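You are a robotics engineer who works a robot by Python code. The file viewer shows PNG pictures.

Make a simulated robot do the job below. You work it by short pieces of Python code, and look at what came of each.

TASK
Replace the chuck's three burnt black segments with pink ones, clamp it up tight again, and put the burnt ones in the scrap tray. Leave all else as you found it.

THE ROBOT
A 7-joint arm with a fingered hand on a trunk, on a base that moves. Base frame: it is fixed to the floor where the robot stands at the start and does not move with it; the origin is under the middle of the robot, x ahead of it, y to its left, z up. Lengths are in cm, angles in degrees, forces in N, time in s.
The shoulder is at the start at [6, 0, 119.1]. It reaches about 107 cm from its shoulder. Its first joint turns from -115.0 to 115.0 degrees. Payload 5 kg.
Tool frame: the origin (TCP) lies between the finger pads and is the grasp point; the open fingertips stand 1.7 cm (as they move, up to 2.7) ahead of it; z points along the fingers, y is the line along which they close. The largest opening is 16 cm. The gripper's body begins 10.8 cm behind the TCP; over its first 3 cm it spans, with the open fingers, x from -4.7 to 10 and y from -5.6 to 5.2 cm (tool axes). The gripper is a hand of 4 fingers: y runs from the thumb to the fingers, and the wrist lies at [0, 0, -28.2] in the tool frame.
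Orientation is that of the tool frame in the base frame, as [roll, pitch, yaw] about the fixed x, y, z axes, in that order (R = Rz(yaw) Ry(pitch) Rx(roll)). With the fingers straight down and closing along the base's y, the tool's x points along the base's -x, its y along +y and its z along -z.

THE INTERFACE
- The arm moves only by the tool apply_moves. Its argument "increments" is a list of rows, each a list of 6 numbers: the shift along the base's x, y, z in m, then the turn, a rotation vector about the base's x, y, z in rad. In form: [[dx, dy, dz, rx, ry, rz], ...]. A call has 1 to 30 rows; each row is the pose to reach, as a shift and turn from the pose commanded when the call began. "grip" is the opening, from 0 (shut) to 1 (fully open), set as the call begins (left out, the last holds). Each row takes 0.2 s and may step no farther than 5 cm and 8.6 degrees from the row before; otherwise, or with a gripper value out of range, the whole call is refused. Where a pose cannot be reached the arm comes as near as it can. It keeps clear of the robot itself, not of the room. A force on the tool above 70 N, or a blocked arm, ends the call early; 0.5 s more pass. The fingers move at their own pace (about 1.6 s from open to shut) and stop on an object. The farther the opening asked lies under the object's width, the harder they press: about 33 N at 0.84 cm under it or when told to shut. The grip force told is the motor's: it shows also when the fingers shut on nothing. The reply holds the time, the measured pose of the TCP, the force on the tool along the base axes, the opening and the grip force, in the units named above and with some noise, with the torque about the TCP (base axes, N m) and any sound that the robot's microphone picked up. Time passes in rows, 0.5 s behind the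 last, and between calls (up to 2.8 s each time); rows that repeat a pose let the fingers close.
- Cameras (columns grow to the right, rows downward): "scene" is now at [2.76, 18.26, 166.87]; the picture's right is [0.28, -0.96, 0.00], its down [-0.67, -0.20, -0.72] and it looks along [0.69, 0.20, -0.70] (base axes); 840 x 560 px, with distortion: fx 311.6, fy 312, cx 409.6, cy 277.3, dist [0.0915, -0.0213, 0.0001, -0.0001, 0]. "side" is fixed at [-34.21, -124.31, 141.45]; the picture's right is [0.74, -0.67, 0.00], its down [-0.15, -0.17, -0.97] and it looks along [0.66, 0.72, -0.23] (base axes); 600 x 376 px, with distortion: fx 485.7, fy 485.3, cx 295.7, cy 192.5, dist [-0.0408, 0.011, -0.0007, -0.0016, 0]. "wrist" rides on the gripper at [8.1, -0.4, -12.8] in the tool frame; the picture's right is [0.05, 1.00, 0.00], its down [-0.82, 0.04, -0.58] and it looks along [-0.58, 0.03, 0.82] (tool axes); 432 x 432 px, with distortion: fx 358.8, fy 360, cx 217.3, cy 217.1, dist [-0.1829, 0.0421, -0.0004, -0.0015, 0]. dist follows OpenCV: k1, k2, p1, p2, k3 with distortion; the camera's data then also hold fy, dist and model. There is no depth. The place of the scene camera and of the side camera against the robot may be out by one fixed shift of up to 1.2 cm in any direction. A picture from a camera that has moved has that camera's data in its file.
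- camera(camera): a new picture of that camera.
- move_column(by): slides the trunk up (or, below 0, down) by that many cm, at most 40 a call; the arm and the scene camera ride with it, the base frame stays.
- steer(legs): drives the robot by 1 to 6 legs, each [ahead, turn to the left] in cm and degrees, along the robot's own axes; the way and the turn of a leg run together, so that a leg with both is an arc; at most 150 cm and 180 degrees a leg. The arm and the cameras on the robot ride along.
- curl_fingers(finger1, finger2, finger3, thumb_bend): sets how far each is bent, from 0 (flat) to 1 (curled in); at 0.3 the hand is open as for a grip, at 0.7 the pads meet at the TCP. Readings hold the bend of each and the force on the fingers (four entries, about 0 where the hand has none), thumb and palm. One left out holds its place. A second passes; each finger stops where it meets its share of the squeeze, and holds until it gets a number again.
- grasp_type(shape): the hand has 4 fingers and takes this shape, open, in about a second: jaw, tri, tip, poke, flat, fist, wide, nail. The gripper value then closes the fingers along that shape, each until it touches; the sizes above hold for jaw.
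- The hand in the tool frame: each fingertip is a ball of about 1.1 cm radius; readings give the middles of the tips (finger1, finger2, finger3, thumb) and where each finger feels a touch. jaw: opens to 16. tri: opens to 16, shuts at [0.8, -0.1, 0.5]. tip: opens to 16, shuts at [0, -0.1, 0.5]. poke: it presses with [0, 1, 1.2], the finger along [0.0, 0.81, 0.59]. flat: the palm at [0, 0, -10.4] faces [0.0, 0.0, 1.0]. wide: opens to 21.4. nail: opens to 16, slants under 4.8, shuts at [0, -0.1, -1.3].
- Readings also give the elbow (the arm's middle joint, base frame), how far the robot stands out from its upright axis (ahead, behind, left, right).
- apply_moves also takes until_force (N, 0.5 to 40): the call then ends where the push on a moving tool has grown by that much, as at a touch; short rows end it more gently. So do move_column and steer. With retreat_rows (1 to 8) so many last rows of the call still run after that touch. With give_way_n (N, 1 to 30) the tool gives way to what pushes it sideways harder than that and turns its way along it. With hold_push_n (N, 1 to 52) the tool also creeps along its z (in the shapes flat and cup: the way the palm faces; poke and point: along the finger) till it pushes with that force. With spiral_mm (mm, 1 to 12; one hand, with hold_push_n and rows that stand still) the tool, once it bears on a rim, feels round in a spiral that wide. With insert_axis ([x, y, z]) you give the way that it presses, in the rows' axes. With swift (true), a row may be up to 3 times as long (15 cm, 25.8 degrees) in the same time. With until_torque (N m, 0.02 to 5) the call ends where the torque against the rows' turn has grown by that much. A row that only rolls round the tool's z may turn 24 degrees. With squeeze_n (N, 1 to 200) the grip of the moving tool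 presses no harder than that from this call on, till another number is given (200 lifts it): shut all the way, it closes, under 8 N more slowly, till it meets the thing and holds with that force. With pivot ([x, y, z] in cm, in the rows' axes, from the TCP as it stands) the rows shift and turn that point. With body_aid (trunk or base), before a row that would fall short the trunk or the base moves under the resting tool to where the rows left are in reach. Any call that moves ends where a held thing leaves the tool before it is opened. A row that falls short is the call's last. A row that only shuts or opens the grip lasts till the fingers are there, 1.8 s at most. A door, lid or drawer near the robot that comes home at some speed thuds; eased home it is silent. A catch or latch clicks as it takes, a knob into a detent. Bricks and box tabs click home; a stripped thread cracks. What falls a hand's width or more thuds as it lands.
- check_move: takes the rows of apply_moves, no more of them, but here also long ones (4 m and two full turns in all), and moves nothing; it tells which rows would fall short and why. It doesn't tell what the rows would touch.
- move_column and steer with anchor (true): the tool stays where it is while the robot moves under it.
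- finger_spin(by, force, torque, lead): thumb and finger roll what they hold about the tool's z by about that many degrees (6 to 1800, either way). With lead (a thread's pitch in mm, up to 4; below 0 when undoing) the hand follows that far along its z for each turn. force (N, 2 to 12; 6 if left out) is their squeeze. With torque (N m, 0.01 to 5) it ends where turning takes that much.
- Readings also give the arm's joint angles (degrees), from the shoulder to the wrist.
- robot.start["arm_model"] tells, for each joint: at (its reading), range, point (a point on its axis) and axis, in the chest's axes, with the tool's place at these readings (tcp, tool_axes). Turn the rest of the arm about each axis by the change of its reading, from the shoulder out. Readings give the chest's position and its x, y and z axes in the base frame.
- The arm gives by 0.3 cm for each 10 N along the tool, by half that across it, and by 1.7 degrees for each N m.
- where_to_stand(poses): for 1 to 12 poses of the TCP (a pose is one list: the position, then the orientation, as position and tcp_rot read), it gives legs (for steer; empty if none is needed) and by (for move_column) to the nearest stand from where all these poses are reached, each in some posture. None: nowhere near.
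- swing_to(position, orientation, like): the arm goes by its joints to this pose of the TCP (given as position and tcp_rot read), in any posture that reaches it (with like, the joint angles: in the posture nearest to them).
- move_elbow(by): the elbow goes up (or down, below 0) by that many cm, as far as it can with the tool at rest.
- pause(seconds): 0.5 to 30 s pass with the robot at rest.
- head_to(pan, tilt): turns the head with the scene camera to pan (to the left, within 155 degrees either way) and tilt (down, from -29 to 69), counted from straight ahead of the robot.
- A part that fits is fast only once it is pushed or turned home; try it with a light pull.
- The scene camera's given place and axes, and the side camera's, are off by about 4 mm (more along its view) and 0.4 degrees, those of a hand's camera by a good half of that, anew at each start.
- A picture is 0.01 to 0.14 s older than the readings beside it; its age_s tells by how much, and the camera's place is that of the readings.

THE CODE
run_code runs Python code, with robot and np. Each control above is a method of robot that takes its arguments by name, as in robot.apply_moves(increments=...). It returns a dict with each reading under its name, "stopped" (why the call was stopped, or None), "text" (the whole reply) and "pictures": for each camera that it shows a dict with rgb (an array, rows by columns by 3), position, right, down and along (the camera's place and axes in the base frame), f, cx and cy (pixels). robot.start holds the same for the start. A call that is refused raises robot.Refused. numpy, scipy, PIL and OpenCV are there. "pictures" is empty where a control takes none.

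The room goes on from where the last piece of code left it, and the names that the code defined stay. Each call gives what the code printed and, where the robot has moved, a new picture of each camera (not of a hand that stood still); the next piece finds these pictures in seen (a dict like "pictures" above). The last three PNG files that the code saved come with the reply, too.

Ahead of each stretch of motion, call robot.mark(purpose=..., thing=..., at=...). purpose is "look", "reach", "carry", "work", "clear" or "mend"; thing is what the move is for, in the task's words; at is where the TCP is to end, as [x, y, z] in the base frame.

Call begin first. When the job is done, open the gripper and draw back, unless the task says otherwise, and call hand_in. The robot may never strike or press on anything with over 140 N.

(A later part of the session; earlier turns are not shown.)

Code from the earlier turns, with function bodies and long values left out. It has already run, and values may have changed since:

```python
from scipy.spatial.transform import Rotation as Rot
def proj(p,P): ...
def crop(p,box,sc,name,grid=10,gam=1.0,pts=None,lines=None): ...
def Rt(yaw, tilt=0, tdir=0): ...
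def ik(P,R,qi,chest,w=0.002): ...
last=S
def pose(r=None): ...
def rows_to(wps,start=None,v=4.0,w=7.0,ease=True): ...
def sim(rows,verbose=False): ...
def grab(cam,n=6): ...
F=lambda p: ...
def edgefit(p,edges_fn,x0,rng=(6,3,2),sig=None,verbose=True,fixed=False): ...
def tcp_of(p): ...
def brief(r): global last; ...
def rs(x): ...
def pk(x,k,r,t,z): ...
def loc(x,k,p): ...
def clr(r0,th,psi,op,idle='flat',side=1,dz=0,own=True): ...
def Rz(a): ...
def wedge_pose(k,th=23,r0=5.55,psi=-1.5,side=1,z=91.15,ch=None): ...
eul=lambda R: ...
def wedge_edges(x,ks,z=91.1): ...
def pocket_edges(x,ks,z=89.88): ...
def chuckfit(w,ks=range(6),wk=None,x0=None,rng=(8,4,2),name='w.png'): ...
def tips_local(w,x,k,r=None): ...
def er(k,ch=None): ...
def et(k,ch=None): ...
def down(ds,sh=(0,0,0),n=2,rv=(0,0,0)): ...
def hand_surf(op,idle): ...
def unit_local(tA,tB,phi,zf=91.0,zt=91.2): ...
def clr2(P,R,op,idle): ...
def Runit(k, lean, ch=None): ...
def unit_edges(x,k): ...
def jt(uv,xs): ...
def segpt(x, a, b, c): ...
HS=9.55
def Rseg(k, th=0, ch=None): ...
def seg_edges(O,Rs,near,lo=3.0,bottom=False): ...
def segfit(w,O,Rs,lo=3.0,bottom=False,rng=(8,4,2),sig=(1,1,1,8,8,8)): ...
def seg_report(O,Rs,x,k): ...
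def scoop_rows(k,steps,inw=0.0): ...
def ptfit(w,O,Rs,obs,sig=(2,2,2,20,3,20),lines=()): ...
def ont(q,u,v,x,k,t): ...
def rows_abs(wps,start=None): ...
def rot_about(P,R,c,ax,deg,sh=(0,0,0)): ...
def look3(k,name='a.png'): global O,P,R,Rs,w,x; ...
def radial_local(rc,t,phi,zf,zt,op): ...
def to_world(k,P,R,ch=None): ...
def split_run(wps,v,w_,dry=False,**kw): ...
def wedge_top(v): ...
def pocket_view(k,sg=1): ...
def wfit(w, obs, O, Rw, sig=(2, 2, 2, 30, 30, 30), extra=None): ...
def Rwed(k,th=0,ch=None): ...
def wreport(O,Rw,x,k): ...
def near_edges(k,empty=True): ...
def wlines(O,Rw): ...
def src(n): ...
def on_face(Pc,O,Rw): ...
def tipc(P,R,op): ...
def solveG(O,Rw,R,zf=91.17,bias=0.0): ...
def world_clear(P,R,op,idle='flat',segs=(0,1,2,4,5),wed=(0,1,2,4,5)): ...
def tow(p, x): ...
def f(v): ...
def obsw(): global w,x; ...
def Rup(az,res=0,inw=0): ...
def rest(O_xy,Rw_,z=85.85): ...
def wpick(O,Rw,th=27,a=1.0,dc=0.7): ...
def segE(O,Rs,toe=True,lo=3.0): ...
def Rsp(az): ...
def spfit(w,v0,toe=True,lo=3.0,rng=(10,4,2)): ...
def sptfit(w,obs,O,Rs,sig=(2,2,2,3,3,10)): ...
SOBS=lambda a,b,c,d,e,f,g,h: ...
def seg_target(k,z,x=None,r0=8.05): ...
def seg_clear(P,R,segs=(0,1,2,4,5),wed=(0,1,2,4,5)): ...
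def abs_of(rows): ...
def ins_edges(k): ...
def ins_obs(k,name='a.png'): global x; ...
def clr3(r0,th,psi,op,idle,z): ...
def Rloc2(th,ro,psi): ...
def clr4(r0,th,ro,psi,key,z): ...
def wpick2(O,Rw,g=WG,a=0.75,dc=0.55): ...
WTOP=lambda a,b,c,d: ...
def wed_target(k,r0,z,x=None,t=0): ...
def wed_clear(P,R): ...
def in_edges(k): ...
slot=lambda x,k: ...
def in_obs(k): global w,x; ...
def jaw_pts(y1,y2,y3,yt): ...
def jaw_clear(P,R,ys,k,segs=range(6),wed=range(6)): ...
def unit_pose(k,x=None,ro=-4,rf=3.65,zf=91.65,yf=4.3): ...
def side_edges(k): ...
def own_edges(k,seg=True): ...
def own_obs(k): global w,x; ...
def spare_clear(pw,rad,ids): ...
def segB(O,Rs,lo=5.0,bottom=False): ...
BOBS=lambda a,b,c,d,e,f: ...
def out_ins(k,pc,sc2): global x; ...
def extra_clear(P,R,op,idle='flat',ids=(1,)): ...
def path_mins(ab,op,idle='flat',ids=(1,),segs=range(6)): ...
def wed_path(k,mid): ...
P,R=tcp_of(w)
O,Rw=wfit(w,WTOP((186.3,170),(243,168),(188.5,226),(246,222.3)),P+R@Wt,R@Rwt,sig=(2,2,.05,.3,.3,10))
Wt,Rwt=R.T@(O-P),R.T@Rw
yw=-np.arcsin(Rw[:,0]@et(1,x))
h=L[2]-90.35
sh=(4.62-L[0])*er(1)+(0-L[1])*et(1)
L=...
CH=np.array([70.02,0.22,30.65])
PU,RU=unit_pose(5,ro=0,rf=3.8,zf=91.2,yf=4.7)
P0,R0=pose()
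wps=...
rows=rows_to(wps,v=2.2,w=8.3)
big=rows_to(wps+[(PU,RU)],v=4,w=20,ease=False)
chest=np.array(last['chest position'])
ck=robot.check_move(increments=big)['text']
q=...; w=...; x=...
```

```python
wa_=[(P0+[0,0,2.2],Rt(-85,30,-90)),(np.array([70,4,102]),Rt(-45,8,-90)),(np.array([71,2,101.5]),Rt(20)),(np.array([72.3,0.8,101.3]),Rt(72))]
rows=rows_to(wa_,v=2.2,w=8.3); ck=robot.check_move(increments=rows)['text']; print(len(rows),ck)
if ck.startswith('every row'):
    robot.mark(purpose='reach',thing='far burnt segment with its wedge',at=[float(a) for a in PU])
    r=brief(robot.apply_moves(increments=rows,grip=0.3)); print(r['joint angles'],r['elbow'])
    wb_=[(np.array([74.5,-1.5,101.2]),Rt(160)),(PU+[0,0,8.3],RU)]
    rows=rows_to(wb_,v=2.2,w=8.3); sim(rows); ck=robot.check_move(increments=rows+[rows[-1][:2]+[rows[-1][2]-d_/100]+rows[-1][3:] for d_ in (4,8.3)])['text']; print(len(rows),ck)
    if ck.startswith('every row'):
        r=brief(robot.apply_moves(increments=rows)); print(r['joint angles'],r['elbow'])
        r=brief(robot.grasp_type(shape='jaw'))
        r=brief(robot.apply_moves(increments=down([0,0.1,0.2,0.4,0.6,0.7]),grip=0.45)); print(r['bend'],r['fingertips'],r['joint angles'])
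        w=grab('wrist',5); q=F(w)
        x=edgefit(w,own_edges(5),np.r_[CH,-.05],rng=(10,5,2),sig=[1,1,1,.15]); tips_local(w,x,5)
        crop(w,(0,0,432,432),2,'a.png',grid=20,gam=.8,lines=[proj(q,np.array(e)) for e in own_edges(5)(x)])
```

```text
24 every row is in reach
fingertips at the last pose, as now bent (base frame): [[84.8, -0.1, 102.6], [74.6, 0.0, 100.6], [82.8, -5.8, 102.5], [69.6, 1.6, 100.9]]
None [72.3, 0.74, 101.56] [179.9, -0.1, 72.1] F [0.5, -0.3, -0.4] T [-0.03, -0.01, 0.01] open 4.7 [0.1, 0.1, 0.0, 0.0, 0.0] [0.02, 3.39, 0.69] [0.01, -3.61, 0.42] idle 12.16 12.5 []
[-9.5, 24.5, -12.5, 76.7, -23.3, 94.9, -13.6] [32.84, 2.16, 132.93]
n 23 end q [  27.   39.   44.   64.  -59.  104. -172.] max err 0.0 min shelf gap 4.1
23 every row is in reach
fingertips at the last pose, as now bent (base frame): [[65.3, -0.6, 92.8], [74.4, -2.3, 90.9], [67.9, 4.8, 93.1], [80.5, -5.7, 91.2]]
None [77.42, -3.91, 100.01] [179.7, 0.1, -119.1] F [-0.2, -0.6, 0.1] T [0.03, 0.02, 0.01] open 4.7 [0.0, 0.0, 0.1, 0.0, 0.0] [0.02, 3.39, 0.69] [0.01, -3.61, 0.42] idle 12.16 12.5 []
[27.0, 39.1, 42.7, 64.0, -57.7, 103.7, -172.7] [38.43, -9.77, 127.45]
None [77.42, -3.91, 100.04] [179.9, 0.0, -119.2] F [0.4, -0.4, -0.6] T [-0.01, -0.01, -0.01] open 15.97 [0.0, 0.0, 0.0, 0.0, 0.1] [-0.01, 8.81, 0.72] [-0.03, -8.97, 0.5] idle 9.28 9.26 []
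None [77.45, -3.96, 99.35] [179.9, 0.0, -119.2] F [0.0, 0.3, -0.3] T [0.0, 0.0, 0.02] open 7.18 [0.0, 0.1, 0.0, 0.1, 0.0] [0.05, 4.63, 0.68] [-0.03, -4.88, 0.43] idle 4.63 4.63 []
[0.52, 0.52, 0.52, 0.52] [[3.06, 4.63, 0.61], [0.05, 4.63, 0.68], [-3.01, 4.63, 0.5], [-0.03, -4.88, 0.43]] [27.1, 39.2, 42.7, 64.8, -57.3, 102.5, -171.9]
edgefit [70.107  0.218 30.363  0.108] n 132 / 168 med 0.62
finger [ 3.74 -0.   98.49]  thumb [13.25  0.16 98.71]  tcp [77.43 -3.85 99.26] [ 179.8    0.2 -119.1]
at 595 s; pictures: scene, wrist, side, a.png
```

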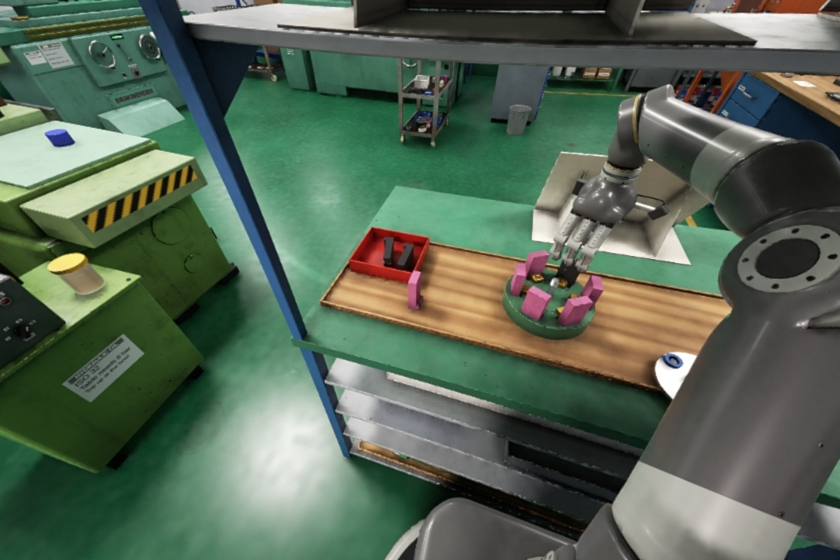

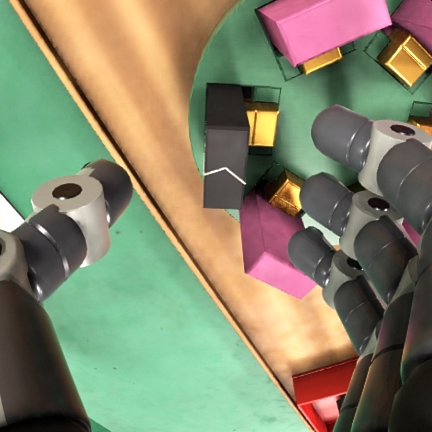

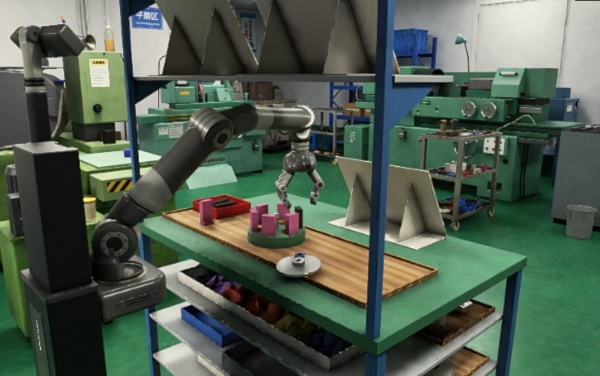

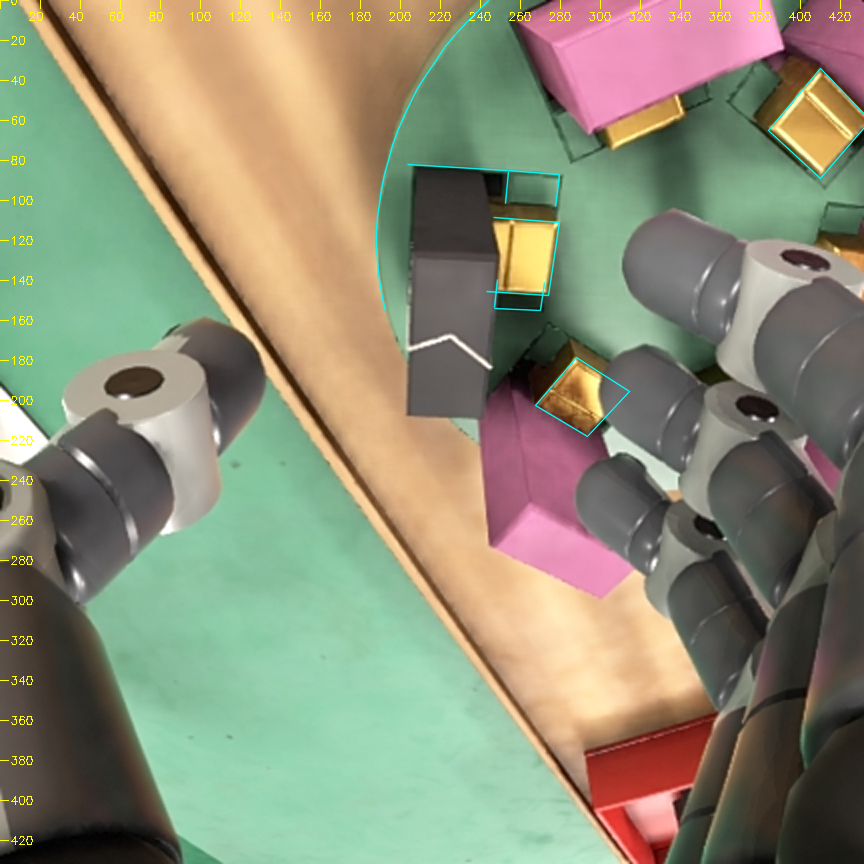

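```python
import inspect
import linecache
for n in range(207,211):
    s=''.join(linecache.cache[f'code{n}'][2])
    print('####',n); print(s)
w=grab('wrist',5); q=F(w)
x=edgefit(w,own_edges(5),np.r_[CH,-.05],rng=(10,5,2),sig=[1,1,1,.05]); tips_local(w,x,5); print(x)
crop(w,(0,0,432,432),2,'a.png',grid=20,gam=.8,lines=[proj(q,np.array(e)) for e in own_edges(5)(x)])
crop(grab('scene',6),(330,170,720,400),3,'s.png',grid=20,gam=.8)
crop(grab('side',6),(180,120,420,300),4,'c.png',grid=20,gam=.8)
```

```text
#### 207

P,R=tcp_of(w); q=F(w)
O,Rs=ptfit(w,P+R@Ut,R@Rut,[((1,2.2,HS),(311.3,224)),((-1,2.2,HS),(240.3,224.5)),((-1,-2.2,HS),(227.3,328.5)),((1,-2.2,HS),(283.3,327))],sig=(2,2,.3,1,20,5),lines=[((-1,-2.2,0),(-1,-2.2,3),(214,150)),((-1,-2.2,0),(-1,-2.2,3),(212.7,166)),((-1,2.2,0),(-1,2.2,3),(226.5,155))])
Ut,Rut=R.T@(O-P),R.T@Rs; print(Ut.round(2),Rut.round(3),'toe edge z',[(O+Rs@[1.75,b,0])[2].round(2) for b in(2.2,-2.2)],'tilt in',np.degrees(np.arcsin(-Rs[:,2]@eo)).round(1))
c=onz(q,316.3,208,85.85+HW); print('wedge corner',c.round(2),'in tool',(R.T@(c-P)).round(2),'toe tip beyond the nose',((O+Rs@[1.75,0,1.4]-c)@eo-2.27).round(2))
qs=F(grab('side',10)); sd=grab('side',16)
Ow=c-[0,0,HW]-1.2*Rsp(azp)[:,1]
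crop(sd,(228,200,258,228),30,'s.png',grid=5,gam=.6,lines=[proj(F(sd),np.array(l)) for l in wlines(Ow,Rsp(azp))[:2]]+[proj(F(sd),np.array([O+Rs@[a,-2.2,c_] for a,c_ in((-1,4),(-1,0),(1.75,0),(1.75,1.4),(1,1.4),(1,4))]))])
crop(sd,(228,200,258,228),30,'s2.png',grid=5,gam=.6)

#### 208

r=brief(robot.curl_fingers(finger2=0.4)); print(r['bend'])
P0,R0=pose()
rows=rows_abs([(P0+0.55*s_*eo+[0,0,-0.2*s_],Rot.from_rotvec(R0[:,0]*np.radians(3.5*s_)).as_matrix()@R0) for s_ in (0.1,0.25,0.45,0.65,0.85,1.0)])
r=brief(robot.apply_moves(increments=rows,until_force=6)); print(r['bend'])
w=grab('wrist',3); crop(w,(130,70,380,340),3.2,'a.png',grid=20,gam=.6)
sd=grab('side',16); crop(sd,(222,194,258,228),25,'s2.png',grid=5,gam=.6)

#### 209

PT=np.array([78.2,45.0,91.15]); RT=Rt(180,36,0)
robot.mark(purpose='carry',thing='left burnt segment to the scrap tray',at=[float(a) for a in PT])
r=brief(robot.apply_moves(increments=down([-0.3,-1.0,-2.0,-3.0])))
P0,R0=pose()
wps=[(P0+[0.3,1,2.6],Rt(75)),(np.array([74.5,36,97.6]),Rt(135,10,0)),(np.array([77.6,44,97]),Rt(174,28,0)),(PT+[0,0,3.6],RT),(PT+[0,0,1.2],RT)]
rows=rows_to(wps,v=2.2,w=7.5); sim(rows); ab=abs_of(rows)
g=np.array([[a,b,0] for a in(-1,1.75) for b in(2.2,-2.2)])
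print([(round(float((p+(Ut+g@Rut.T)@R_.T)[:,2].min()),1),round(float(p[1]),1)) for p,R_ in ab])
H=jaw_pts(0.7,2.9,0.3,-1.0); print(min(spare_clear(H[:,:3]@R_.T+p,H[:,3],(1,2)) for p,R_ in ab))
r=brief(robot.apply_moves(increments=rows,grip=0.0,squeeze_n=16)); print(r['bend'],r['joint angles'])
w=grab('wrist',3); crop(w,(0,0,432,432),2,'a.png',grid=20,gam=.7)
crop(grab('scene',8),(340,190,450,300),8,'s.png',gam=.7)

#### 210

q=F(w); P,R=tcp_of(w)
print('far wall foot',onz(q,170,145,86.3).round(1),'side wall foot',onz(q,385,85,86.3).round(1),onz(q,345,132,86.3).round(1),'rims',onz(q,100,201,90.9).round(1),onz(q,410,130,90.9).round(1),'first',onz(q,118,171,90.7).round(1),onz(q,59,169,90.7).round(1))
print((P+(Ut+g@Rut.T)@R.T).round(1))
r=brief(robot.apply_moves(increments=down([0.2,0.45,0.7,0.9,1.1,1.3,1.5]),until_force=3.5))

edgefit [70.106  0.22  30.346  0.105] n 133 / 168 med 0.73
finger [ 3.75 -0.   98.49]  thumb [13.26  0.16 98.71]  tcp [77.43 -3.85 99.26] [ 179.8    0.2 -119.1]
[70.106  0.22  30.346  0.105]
at 595 s; pictures: a.png, s.png, c.png
```

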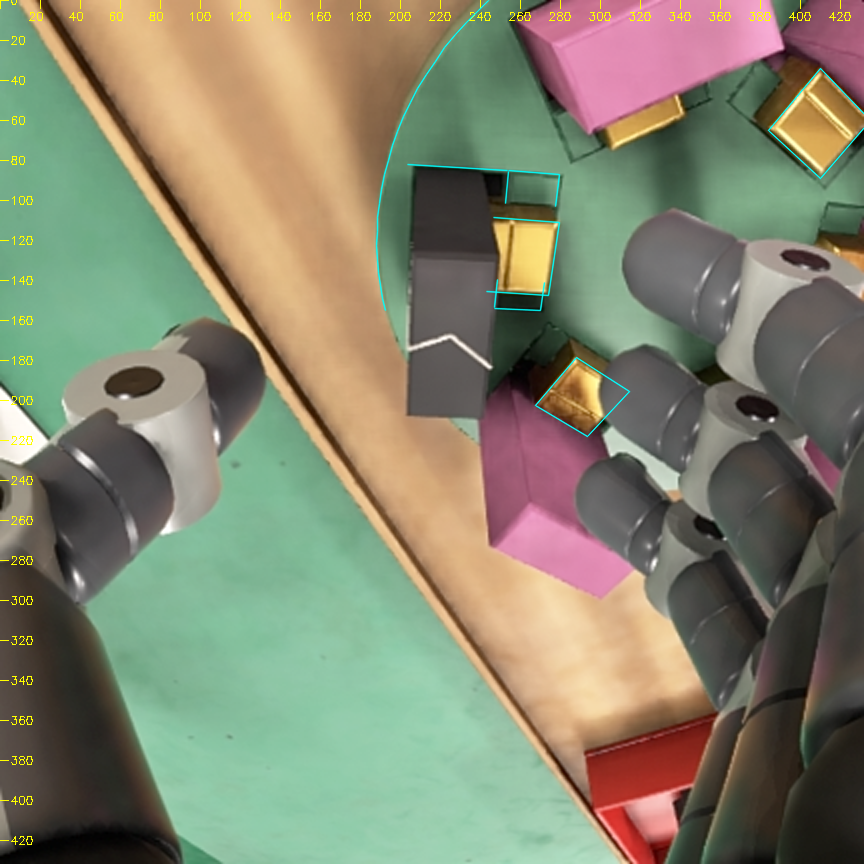

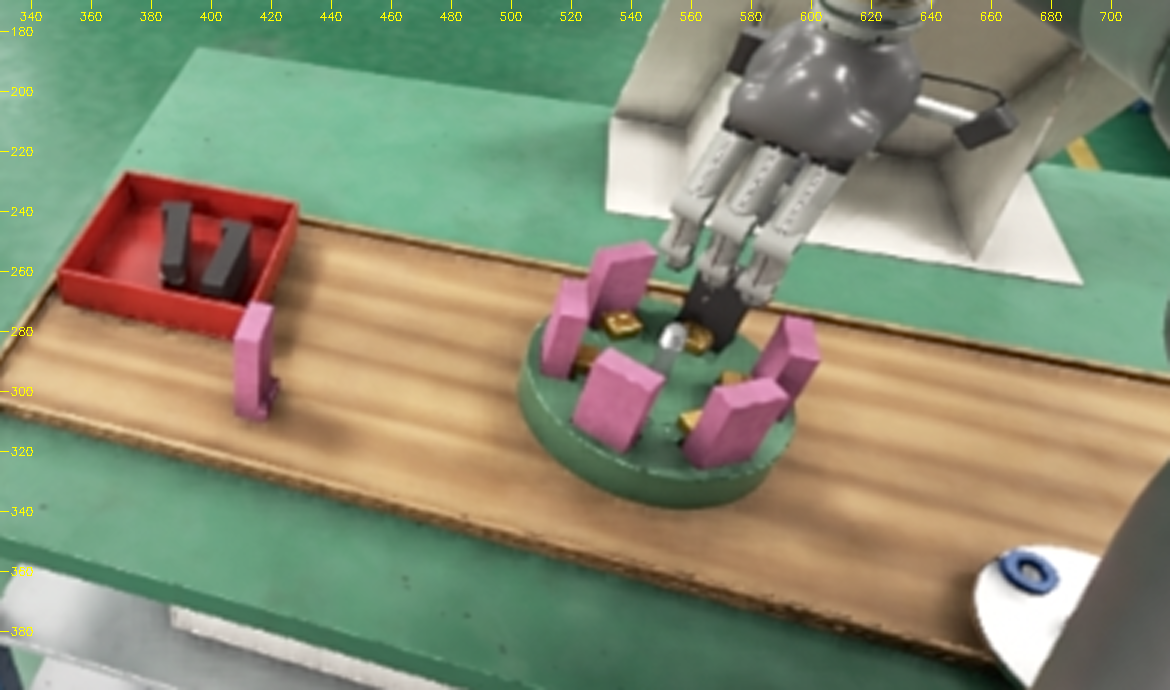

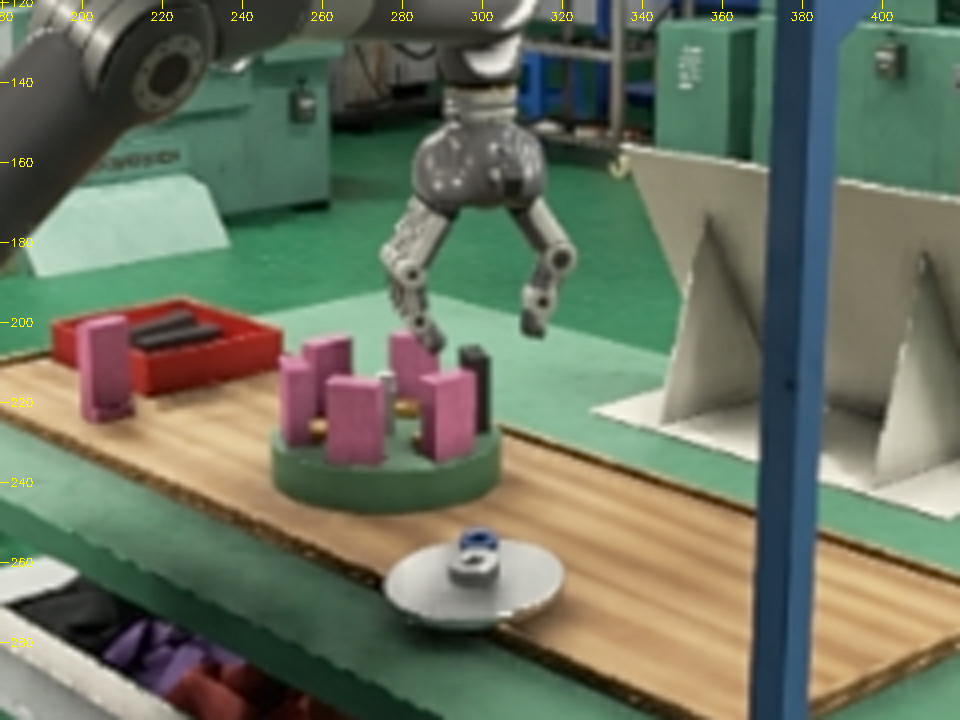

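```python
r=brief(robot.curl_fingers(finger1=0.6,finger2=0.52,finger3=0.6,thumb_bend=0.63)); print(r['bend'],r['fingertips'])
ft=r['fingertips']; ys=(ft[0][1],ft[1][1],ft[2][1],ft[3][1])
P,R=tcp_of(w); PU,RU=unit_pose(5,x,ro=0,rf=3.72,zf=91.2,yf=ft[1][1]); d=PU-P; print(d.round(2),np.degrees(Rot.from_matrix(RU@R.T).as_rotvec()).round(1))
CHs=CH.copy(); CH=x[:3].copy()
for dz in (6,4.5,3,1.5,0.6): print(dz,jaw_clear(PU+[0,0,dz-x[3]],RU,ys,5))
CH=CHs
```

```text
None [77.44, -3.96, 99.37] [179.9, 0.0, -119.2] F [-0.01, -0.12, -0.35] T [-0.04, -0.01, 0.0] open 5.74 [0.1, 0.1, 0.1, 0.1, 0.0] [0.05, 4.63, 0.68] [-0.02, -3.05, 0.39] idle 3.49 3.35 []
[0.58, 0.52, 0.58, 0.61] [[3.01, 3.49, 0.57], [0.05, 4.63, 0.68], [-2.95, 3.35, 0.75], [-0.02, -3.05, 0.39]]
[-0.07 -0.06 -7.34] [-0.2 -0.1 -0.5]
6 {'nb': [4.07, 6.56, 0.88], 'own': [2.11, 1.3, 1.13], 'nbw': [5.92, 9.52, 5.22], 'ownw': [5.1, 6.57, 5.3], 'stud': [2.34, 9.57, 3.99], 'body': [6.24, 6.42, 6.24]}
4.5 {'nb': [4.06, 6.55, 0.86], 'own': [2.1, 1.26, 1.11], 'nbw': [4.66, 8.71, 3.78], 'ownw': [3.62, 5.41, 3.88], 'stud': [1.55, 9.39, 2.97], 'body': [4.74, 4.95, 4.74]}
3 {'nb': [4.06, 6.55, 0.86], 'own': [2.1, 1.26, 1.11], 'nbw': [3.53, 8.07, 2.38], 'ownw': [2.16, 4.41, 2.52], 'stud': [0.76, 9.38, 2.28], 'body': [3.24, 3.49, 3.24]}
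1.5 {'nb': [4.06, 6.55, 0.86], 'own': [2.1, 1.26, 1.11], 'nbw': [2.68, 7.65, 1.13], 'ownw': [0.76, 3.67, 1.34], 'stud': [0.28, 9.38, 2.13], 'body': [1.74, 2.07, 1.74]}
0.6 {'nb': [4.06, 6.55, 0.86], 'own': [2.1, 1.26, 1.11], 'nbw': [2.38, 7.5, 0.58], 'ownw': [0.05, 3.41, 0.85], 'stud': [0.19, 9.38, 2.13], 'body': [0.84, 1.26, 0.84]}
at 597 s; pictures: scene, wrist, side
```

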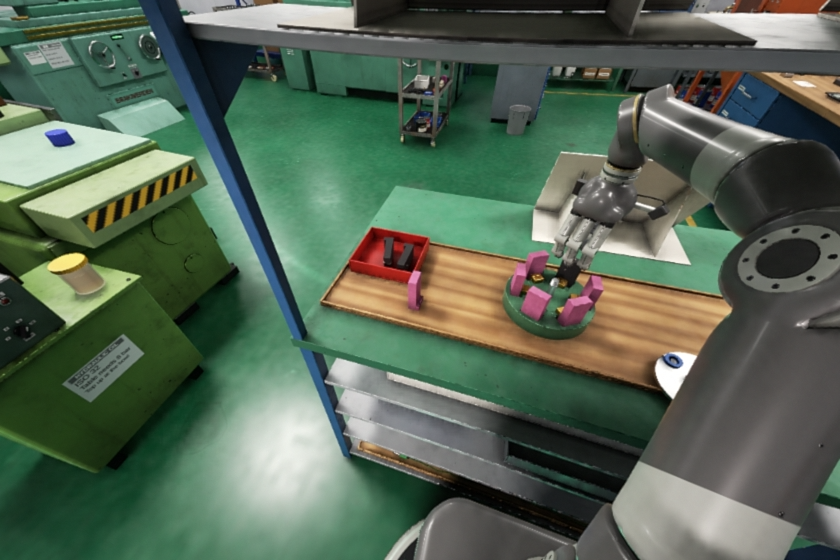

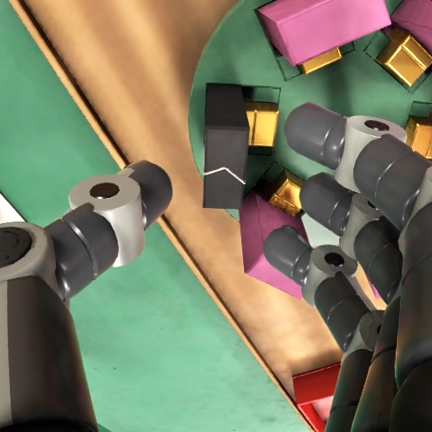

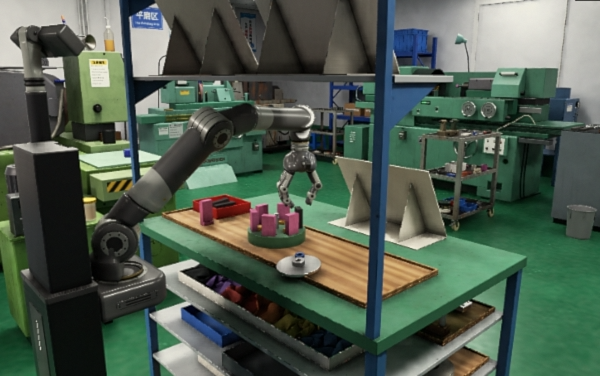

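```python
h=-d[2]-1.4
rv=Rot.from_matrix(RU@R.T).as_rotvec()
r=brief(robot.apply_moves(increments=down([0.3,1.1,2.3,3.6,h-1.1,h-.3,h,h],np.r_[d[:2],0],2,rv))); print(r['bend'],r['fingertips'],r['joint angles'])
w=grab('wrist',5); q=F(w); x=edgefit(w,own_edges(5),x,rng=(8,4,2),sig=[1,1,1,.1]); tips_local(w,x,5); print(x)
crop(w,(100,20,400,300),3,'a.png',grid=20,gam=.7,lines=[proj(q,np.array(e)) for e in own_edges(5)(x)])
```

```text
None [77.31, -3.98, 93.32] [179.7, -0.1, -119.7] F [0.3, 0.2, 0.4] T [0.01, -0.01, -0.03] open 5.04 [0.0, 0.0, 0.1, 0.1, 0.1] [0.05, 4.63, 0.68] [-0.05, -2.76, 0.43] idle 3.14 3.04 []
[0.6, 0.52, 0.6, 0.63] [[3.01, 3.14, 0.6], [0.05, 4.63, 0.68], [-3.02, 3.04, 0.63], [-0.05, -2.76, 0.43]] [28.8, 41.0, 42.9, 71.7, -54.7, 92.6, -165.2]
edgefit [70.052  0.309 30.165 -0.016] n 76 / 168 med 0.79
finger [ 3.62 -0.12 92.58]  thumb [11.01 -0.01 92.79]  tcp [77.18 -3.85 93.22] [ 179.7    0.1 -119.7]
[70.052  0.309 30.165 -0.016]
at 598 s; pictures: scene, wrist, side, a.png
```

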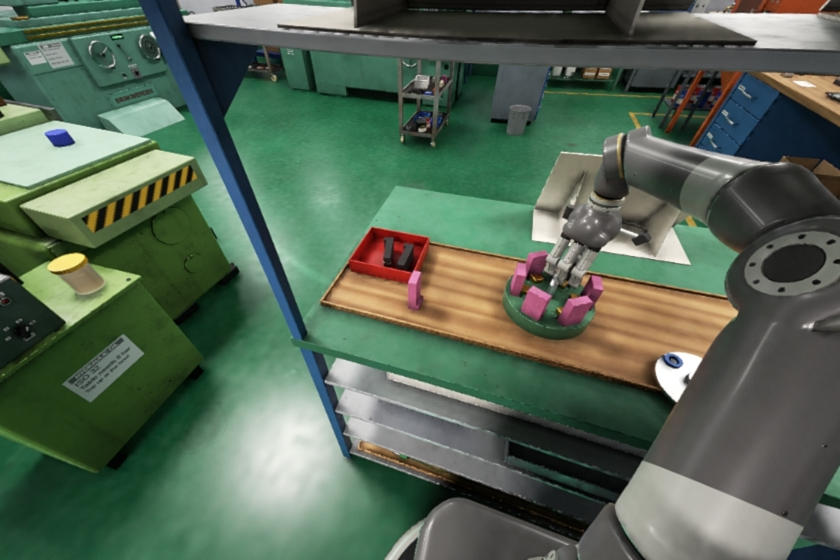

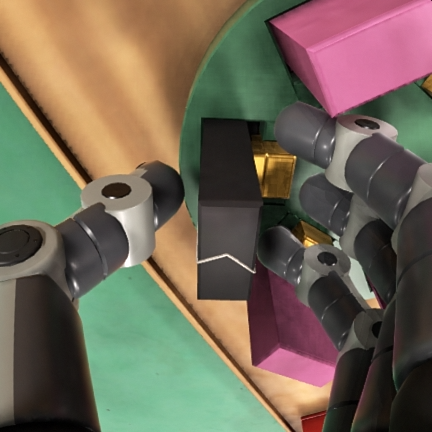

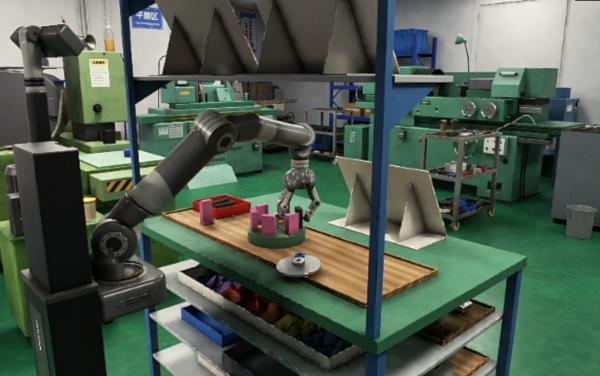

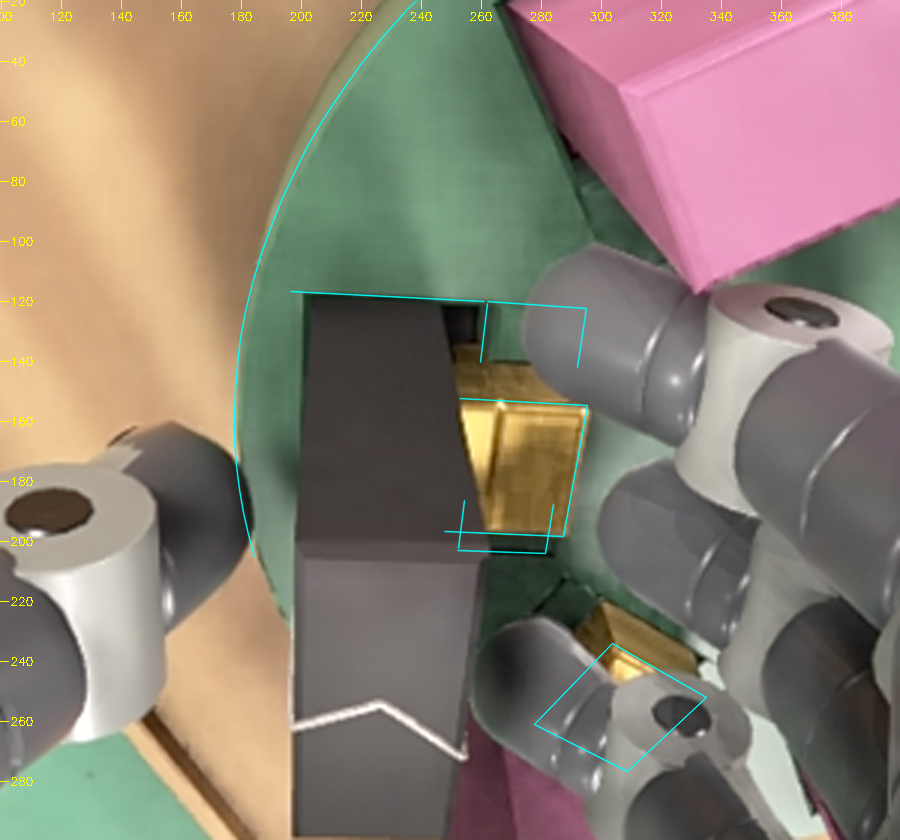

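```python
crop(w,(185,190,275,310),8,'b.png',grid=10,gam=.6)
P,R=tcp_of(w)
O,Rs=sptfit(w,[((1,2.2,HS),(262,206.7)),((-1,2.2,HS),(197.8,206.3)),((1,-2.2,HS),(247.5,299.5)),((-1,-2.2,HS),(197,299.5))],pk(x,5,7.95,0,87.4+x[3]),Rseg(5,0,x),sig=(1,1,.1,.3,.3,3)); seg_report(O,Rs,x,5)
print('segment centre in tool',(R.T@(O+Rs@[0,0,4.2]-P)).round(2))
```

```text
res [-0.5  0.1  0.1 -1.6  0.7  1.7 -0.2  0.6]
toe-bottom edge [ 6.14  0.22 87.21] tilt out -0.1 side 0.3 yaw 0.5
segment centre in tool [-0.31  0.36  1.83]
at 598 s; pictures: b.png
```

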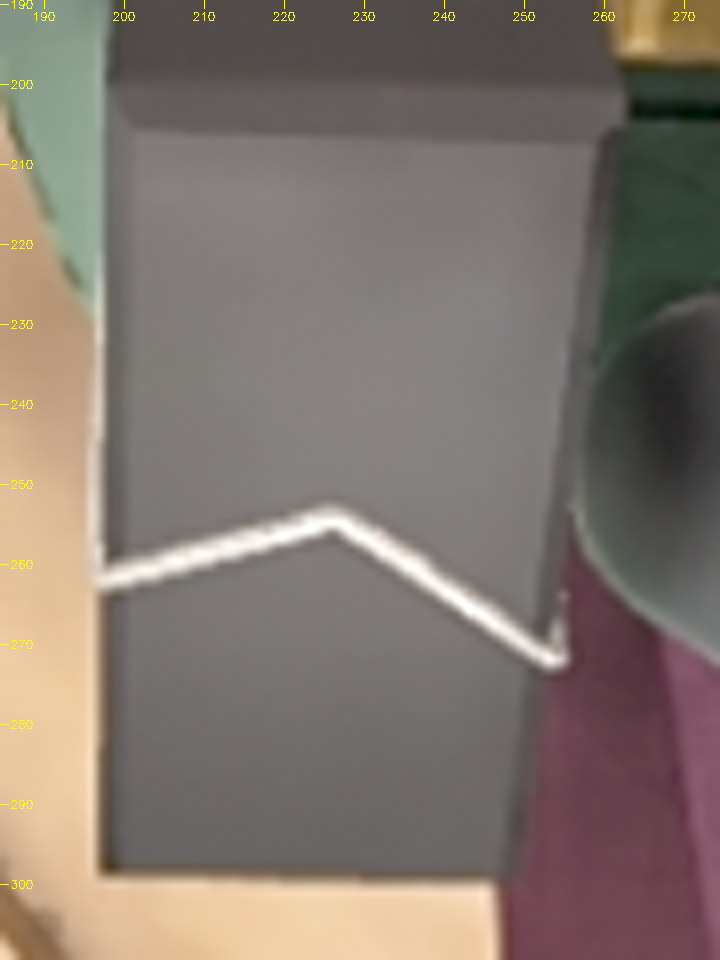

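```python
f2=loc(x,5,P+R@np.array(last['fingertips'][1]))
sh=(3.72-f2[0])*er(5)+(0.12-f2[1])*et(5); print(sh)
r=brief(robot.apply_moves(increments=down([0.15,0.5,0.85,1.1,1.25,1.4,1.55,1.7,1.85],sh,2),until_force=3.5)); print(r['bend'],r['fingertips'])
own_obs(5)
```

```text
[0.205 0.16  0.   ]
stopped in row 9: the force on the tool changed by as much as was asked; the commanded pose now lies on the row's line, as far along as the tool got [77.6, -3.87, 91.7] [179.6, 0.0, -119.7] F [1.2, 0.3, 1.6] T [0.04, 0.08, -0.01] open 4.95 [0.1, 2.1, 0.0, 0.1, 0.0] [-0.04, 4.71, 0.77] [-0.05, -2.76, 0.43] idle 3.04 3.09 ['touch: [-, [0.02, 4.55, 1.69], -, -]']
[0.6, 0.52, 0.6, 0.63] [[2.98, 3.04, 0.6], [-0.04, 4.71, 0.77], [-2.99, 3.09, 0.6], [-0.05, -2.76, 0.43]]
edgefit [70.147  0.387 30.166 -0.205] n 62 / 104 med 0.56
finger [ 3.75  0.11 91.04]  thumb [11.22  0.14 91.33]  tcp [77.53 -3.76 91.58] [ 179.6    0.1 -119.7]
at 601 s; pictures: scene, wrist, side, a.png
```

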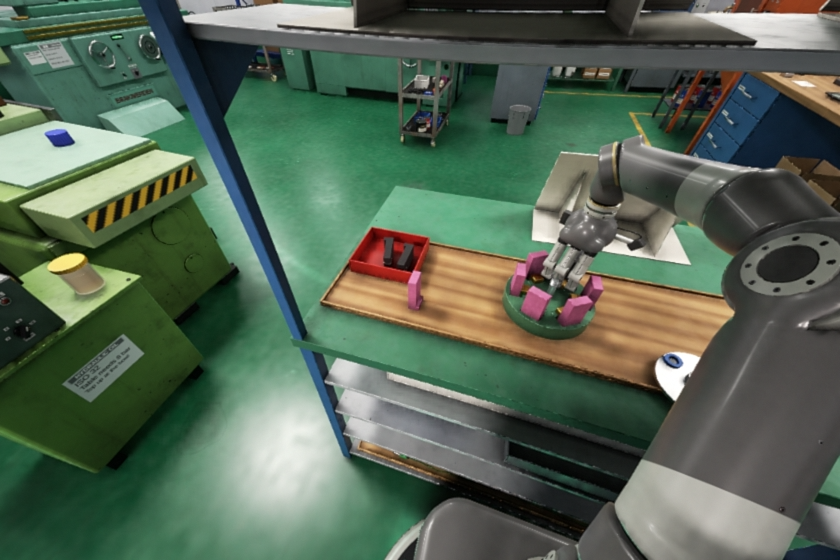

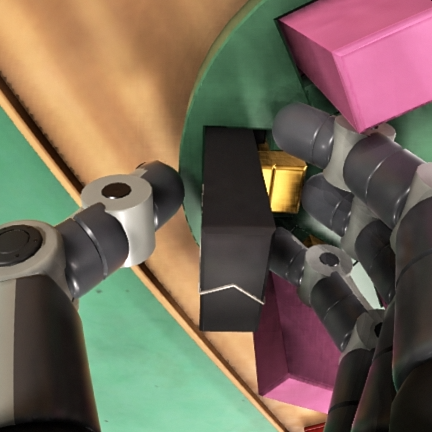

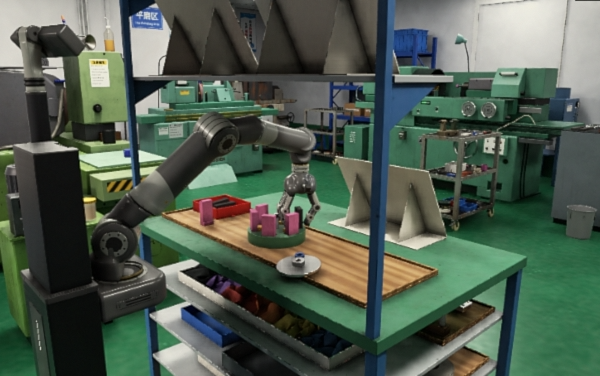

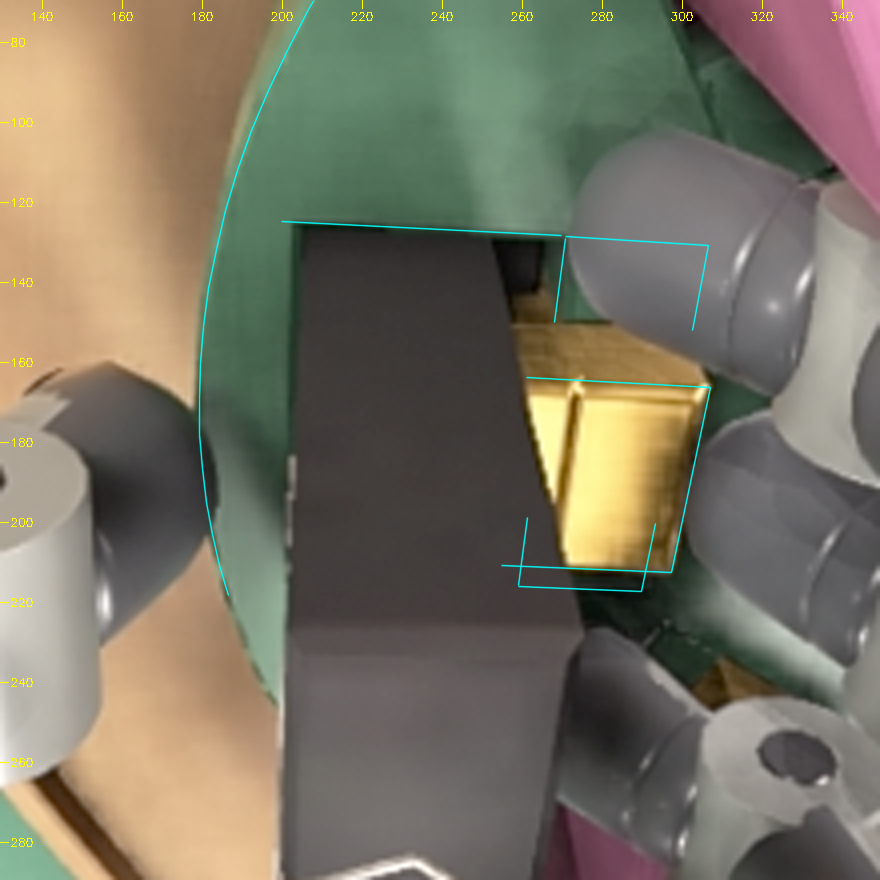

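```python
P0,R0=pose()
r=brief(robot.apply_moves(increments=down([-0.03,-0.03],n=1,rv=np.radians(1.0)*R0[:,0]),pivot=[float(a) for a in R0@[0,4.7,1.5]]))
r=brief(robot.apply_moves(increments=down([0]*12),grip=0.0,squeeze_n=16)); print(r['bend'],r['fingertips'],r['finger_force'])
own_obs(5)
```

```text
None [77.57, -3.93, 91.86] [-179.3, 0.0, -119.8] F [2.8, -0.9, 1.1] T [0.04, 0.16, -0.02] open 4.95 [0.0, 4.8, 0.0, 0.1, 0.2] [-0.04, 4.51, 0.58] [-0.05, -2.76, 0.43] idle 3.04 2.97 ['touch: [-, [0.09, 7.6, -3.49], -, -]']
None [77.55, -3.93, 91.86] [-179.3, 0.0, -119.8] F [2.11, -1.09, 0.17] T [0.07, 0.19, -0.08] open 1.82 [5.6, 9.8, 1.2, 0.1, 12.4] [-0.04, 4.51, 0.58] [0.03, -1.5, 0.33] idle 1.93 0.64 ['touch: [[2.41, 1.51, 0.52], [-0.03, 3.86, 0.91], [-2.21, 0.96, 0.06], [-0.08, -0.49, 0.39]]']
[0.66, 0.52, 0.72, 0.68] [[3.01, 1.93, 0.67], [-0.04, 4.51, 0.58], [-2.98, 0.64, 0.39], [0.03, -1.5, 0.33]] 15.8
edgefit [70.369  0.439 29.218 -0.095] n 56 / 104 med 0.68
finger [ 3.85  0.06 91.28]  thumb [ 9.86  0.09 91.61]  tcp [77.59 -3.76 91.82] [-179.2    0.1 -119.8]
at 605 s; pictures: scene, wrist, side, a.png
```

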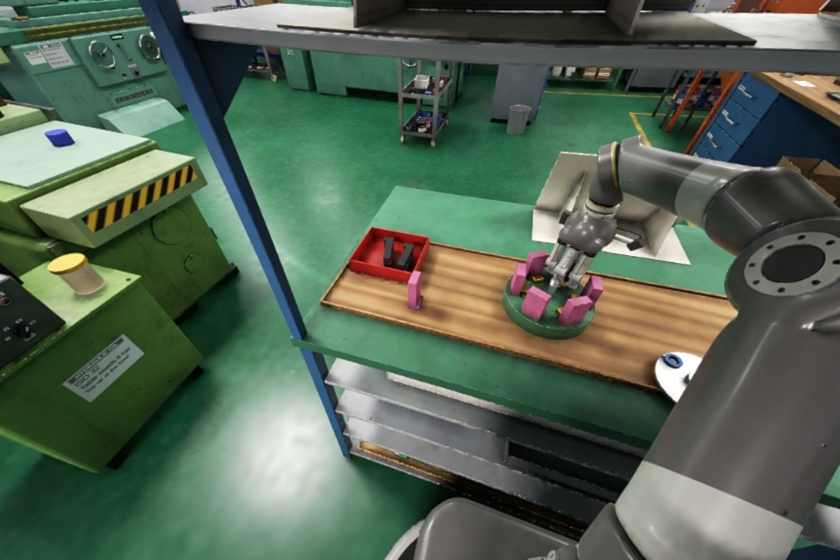

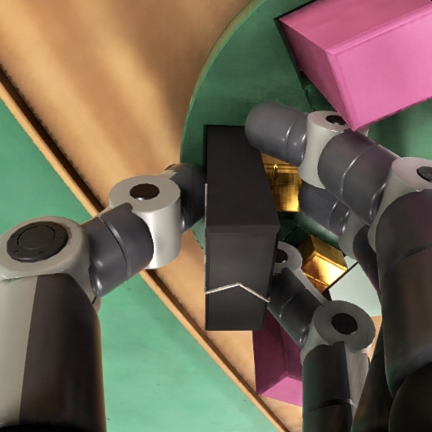

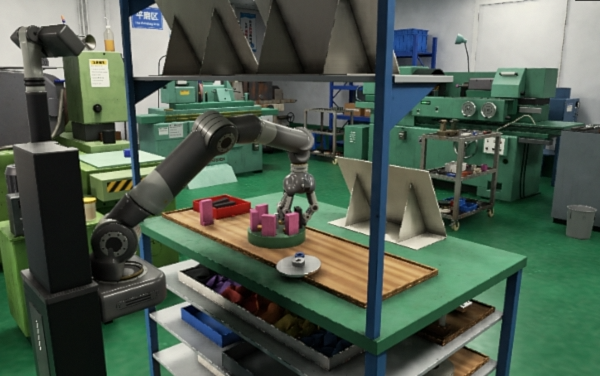

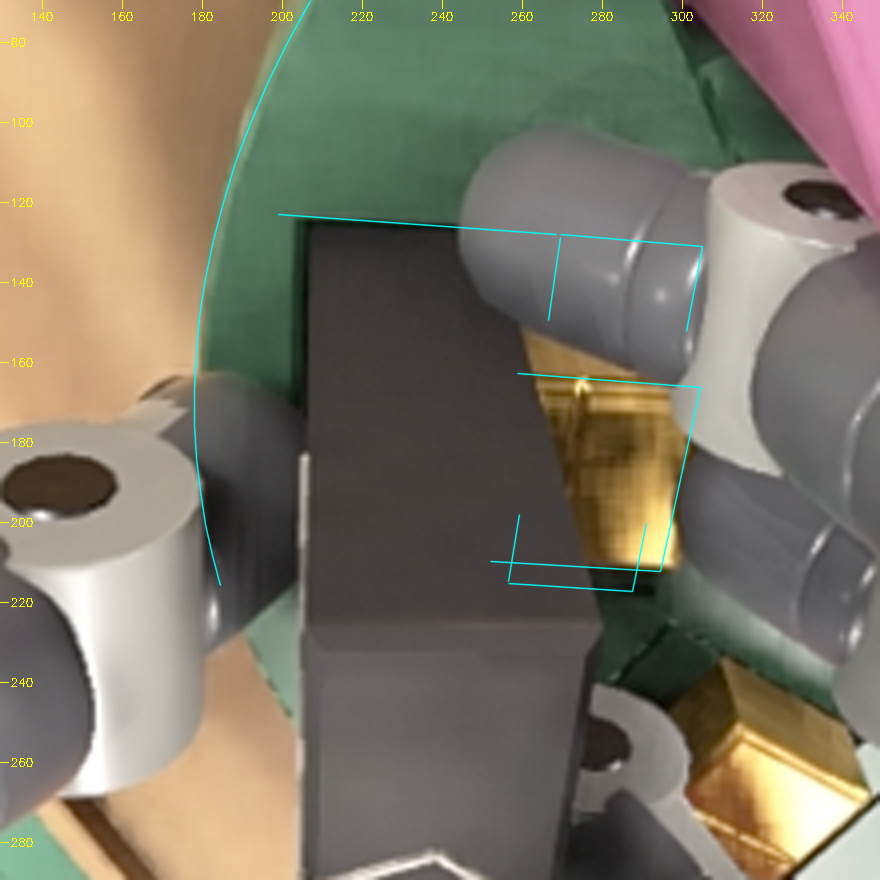

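```python
P0,R0=pose()
r=brief(robot.apply_moves(increments=down([0.05,0.14,0.24,0.34,0.42,0.48,0.48,0.48],0.14*er(5)-0.14*et(5),2),until_force=18)); print(r['bend'],r['fingertips'])
x=np.r_[70.15,0.38,30.2,-0.15]
def own_obs(k):
    global w,x
    w=grab('wrist',4); q=F(w); x=edgefit(w,lambda x:own_edges(k)(x)[:11],x,rng=(5,3,2),sig=[.3,.3,.02,.05]); tips_local(w,x,k)
    crop(w,(130,70,350,290),4,'a.png',grid=20,gam=.7,lines=[proj(q,np.array(e)) for e in own_edges(k)(x)[:11]])
own_obs(5); print('F r,t',np.dot(last['ft_force'],er(5)).round(1),np.dot(last['ft_force'],et(5)).round(1))
```

```text
None [77.54, -3.98, 91.6] [-179.4, 0.1, -119.8] F [4.19, 1.02, 8.27] T [0.15, 0.33, -0.11] open 1.82 [6.5, 11.9, 1.7, 0.1, 14.2] [-0.04, 4.51, 0.58] [-0.1, -1.35, 0.31] idle 1.93 0.63 ['touch: [[2.27, 1.51, 0.6], [-0.02, 3.87, 0.83], [-2.08, 1.06, 0.28], [0.0, -0.5, 0.35]]']
[0.66, 0.52, 0.71, 0.68] [[3.01, 1.93, 0.67], [-0.04, 4.51, 0.58], [-3.03, 0.63, 0.55], [-0.1, -1.35, 0.31]]
edgefit [70.263  0.5   30.196 -0.377] n 54 / 104 med 0.6
finger [ 3.93 -0.06 91.44]  thumb [ 9.78 -0.   91.77]  tcp [77.53 -3.78 91.69] [-179.4    0.1 -119.8]
F r,t 3.3 2.7
at 607 s; pictures: scene, wrist, side, a.png
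```

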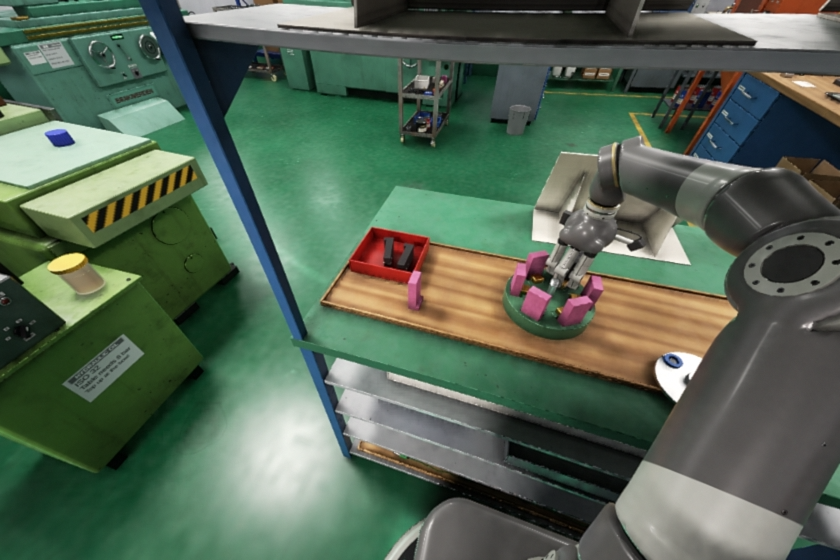

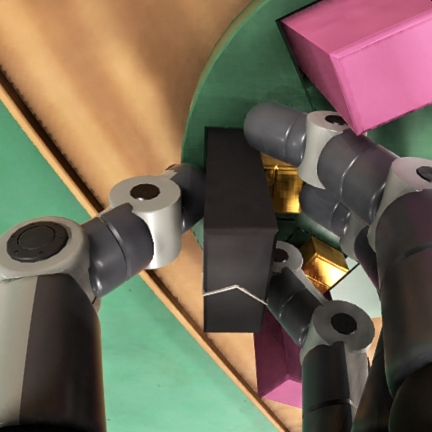

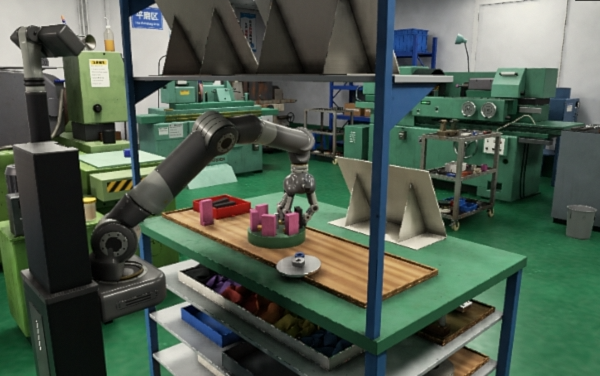

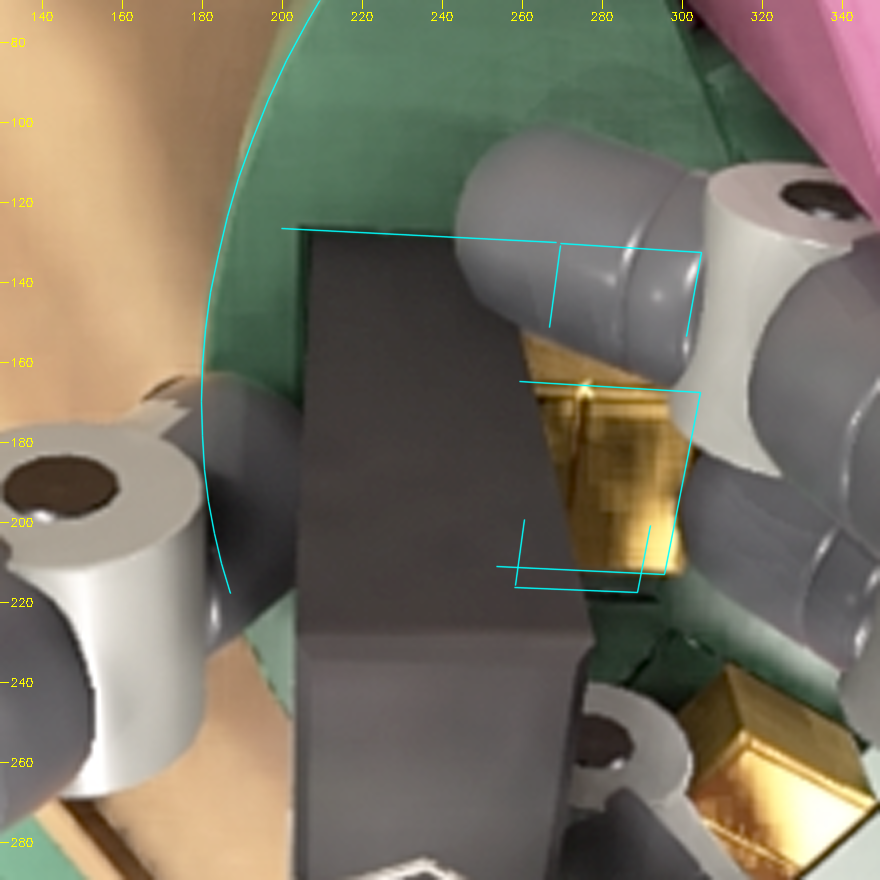

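```python
r=brief(robot.apply_moves(increments=down([0.0,0.02,0.04,0.06,0.06,0.06,0.06,0.06,0.06],0.2*er(5)-0.13*et(5),3),until_force=12)); print(r['bend'],r['fingertips'])
x=np.r_[70.15,0.38,30.2,-0.15]
own_obs(5); print('F r,t',np.dot(last['ft_force'],er(5)).round(1),np.dot(last['ft_force'],et(5)).round(1))
```

```text
None [77.6, -3.97, 91.66] [-179.4, 0.1, -119.8] F [0.37, 2.74, 8.21] T [0.13, 0.25, -0.05] open 1.79 [8.0, 9.5, 2.1, 0.0, 13.3] [0.02, 4.63, 0.51] [-0.1, -1.35, 0.31] idle 1.93 0.63 ['touch: [[2.35, 1.54, 0.6], [-0.07, 3.97, 0.95], [-2.08, 1.11, 0.21], [-0.07, -0.36, 0.35]]']
[0.66, 0.52, 0.71, 0.69] [[3.01, 1.93, 0.67], [0.02, 4.63, 0.51], [-3.03, 0.63, 0.55], [-0.1, -1.35, 0.31]]
edgefit [70.267  0.447 30.2   -0.238] n 55 / 104 med 0.67
finger [ 3.91 -0.1  91.38]  thumb [ 9.89  0.02 91.65]  tcp [77.63 -3.86 91.71] [-179.4    0.1 -119.8]
F r,t -0.9 3.0
at 609 s; pictures: scene, wrist, side, a.png
```

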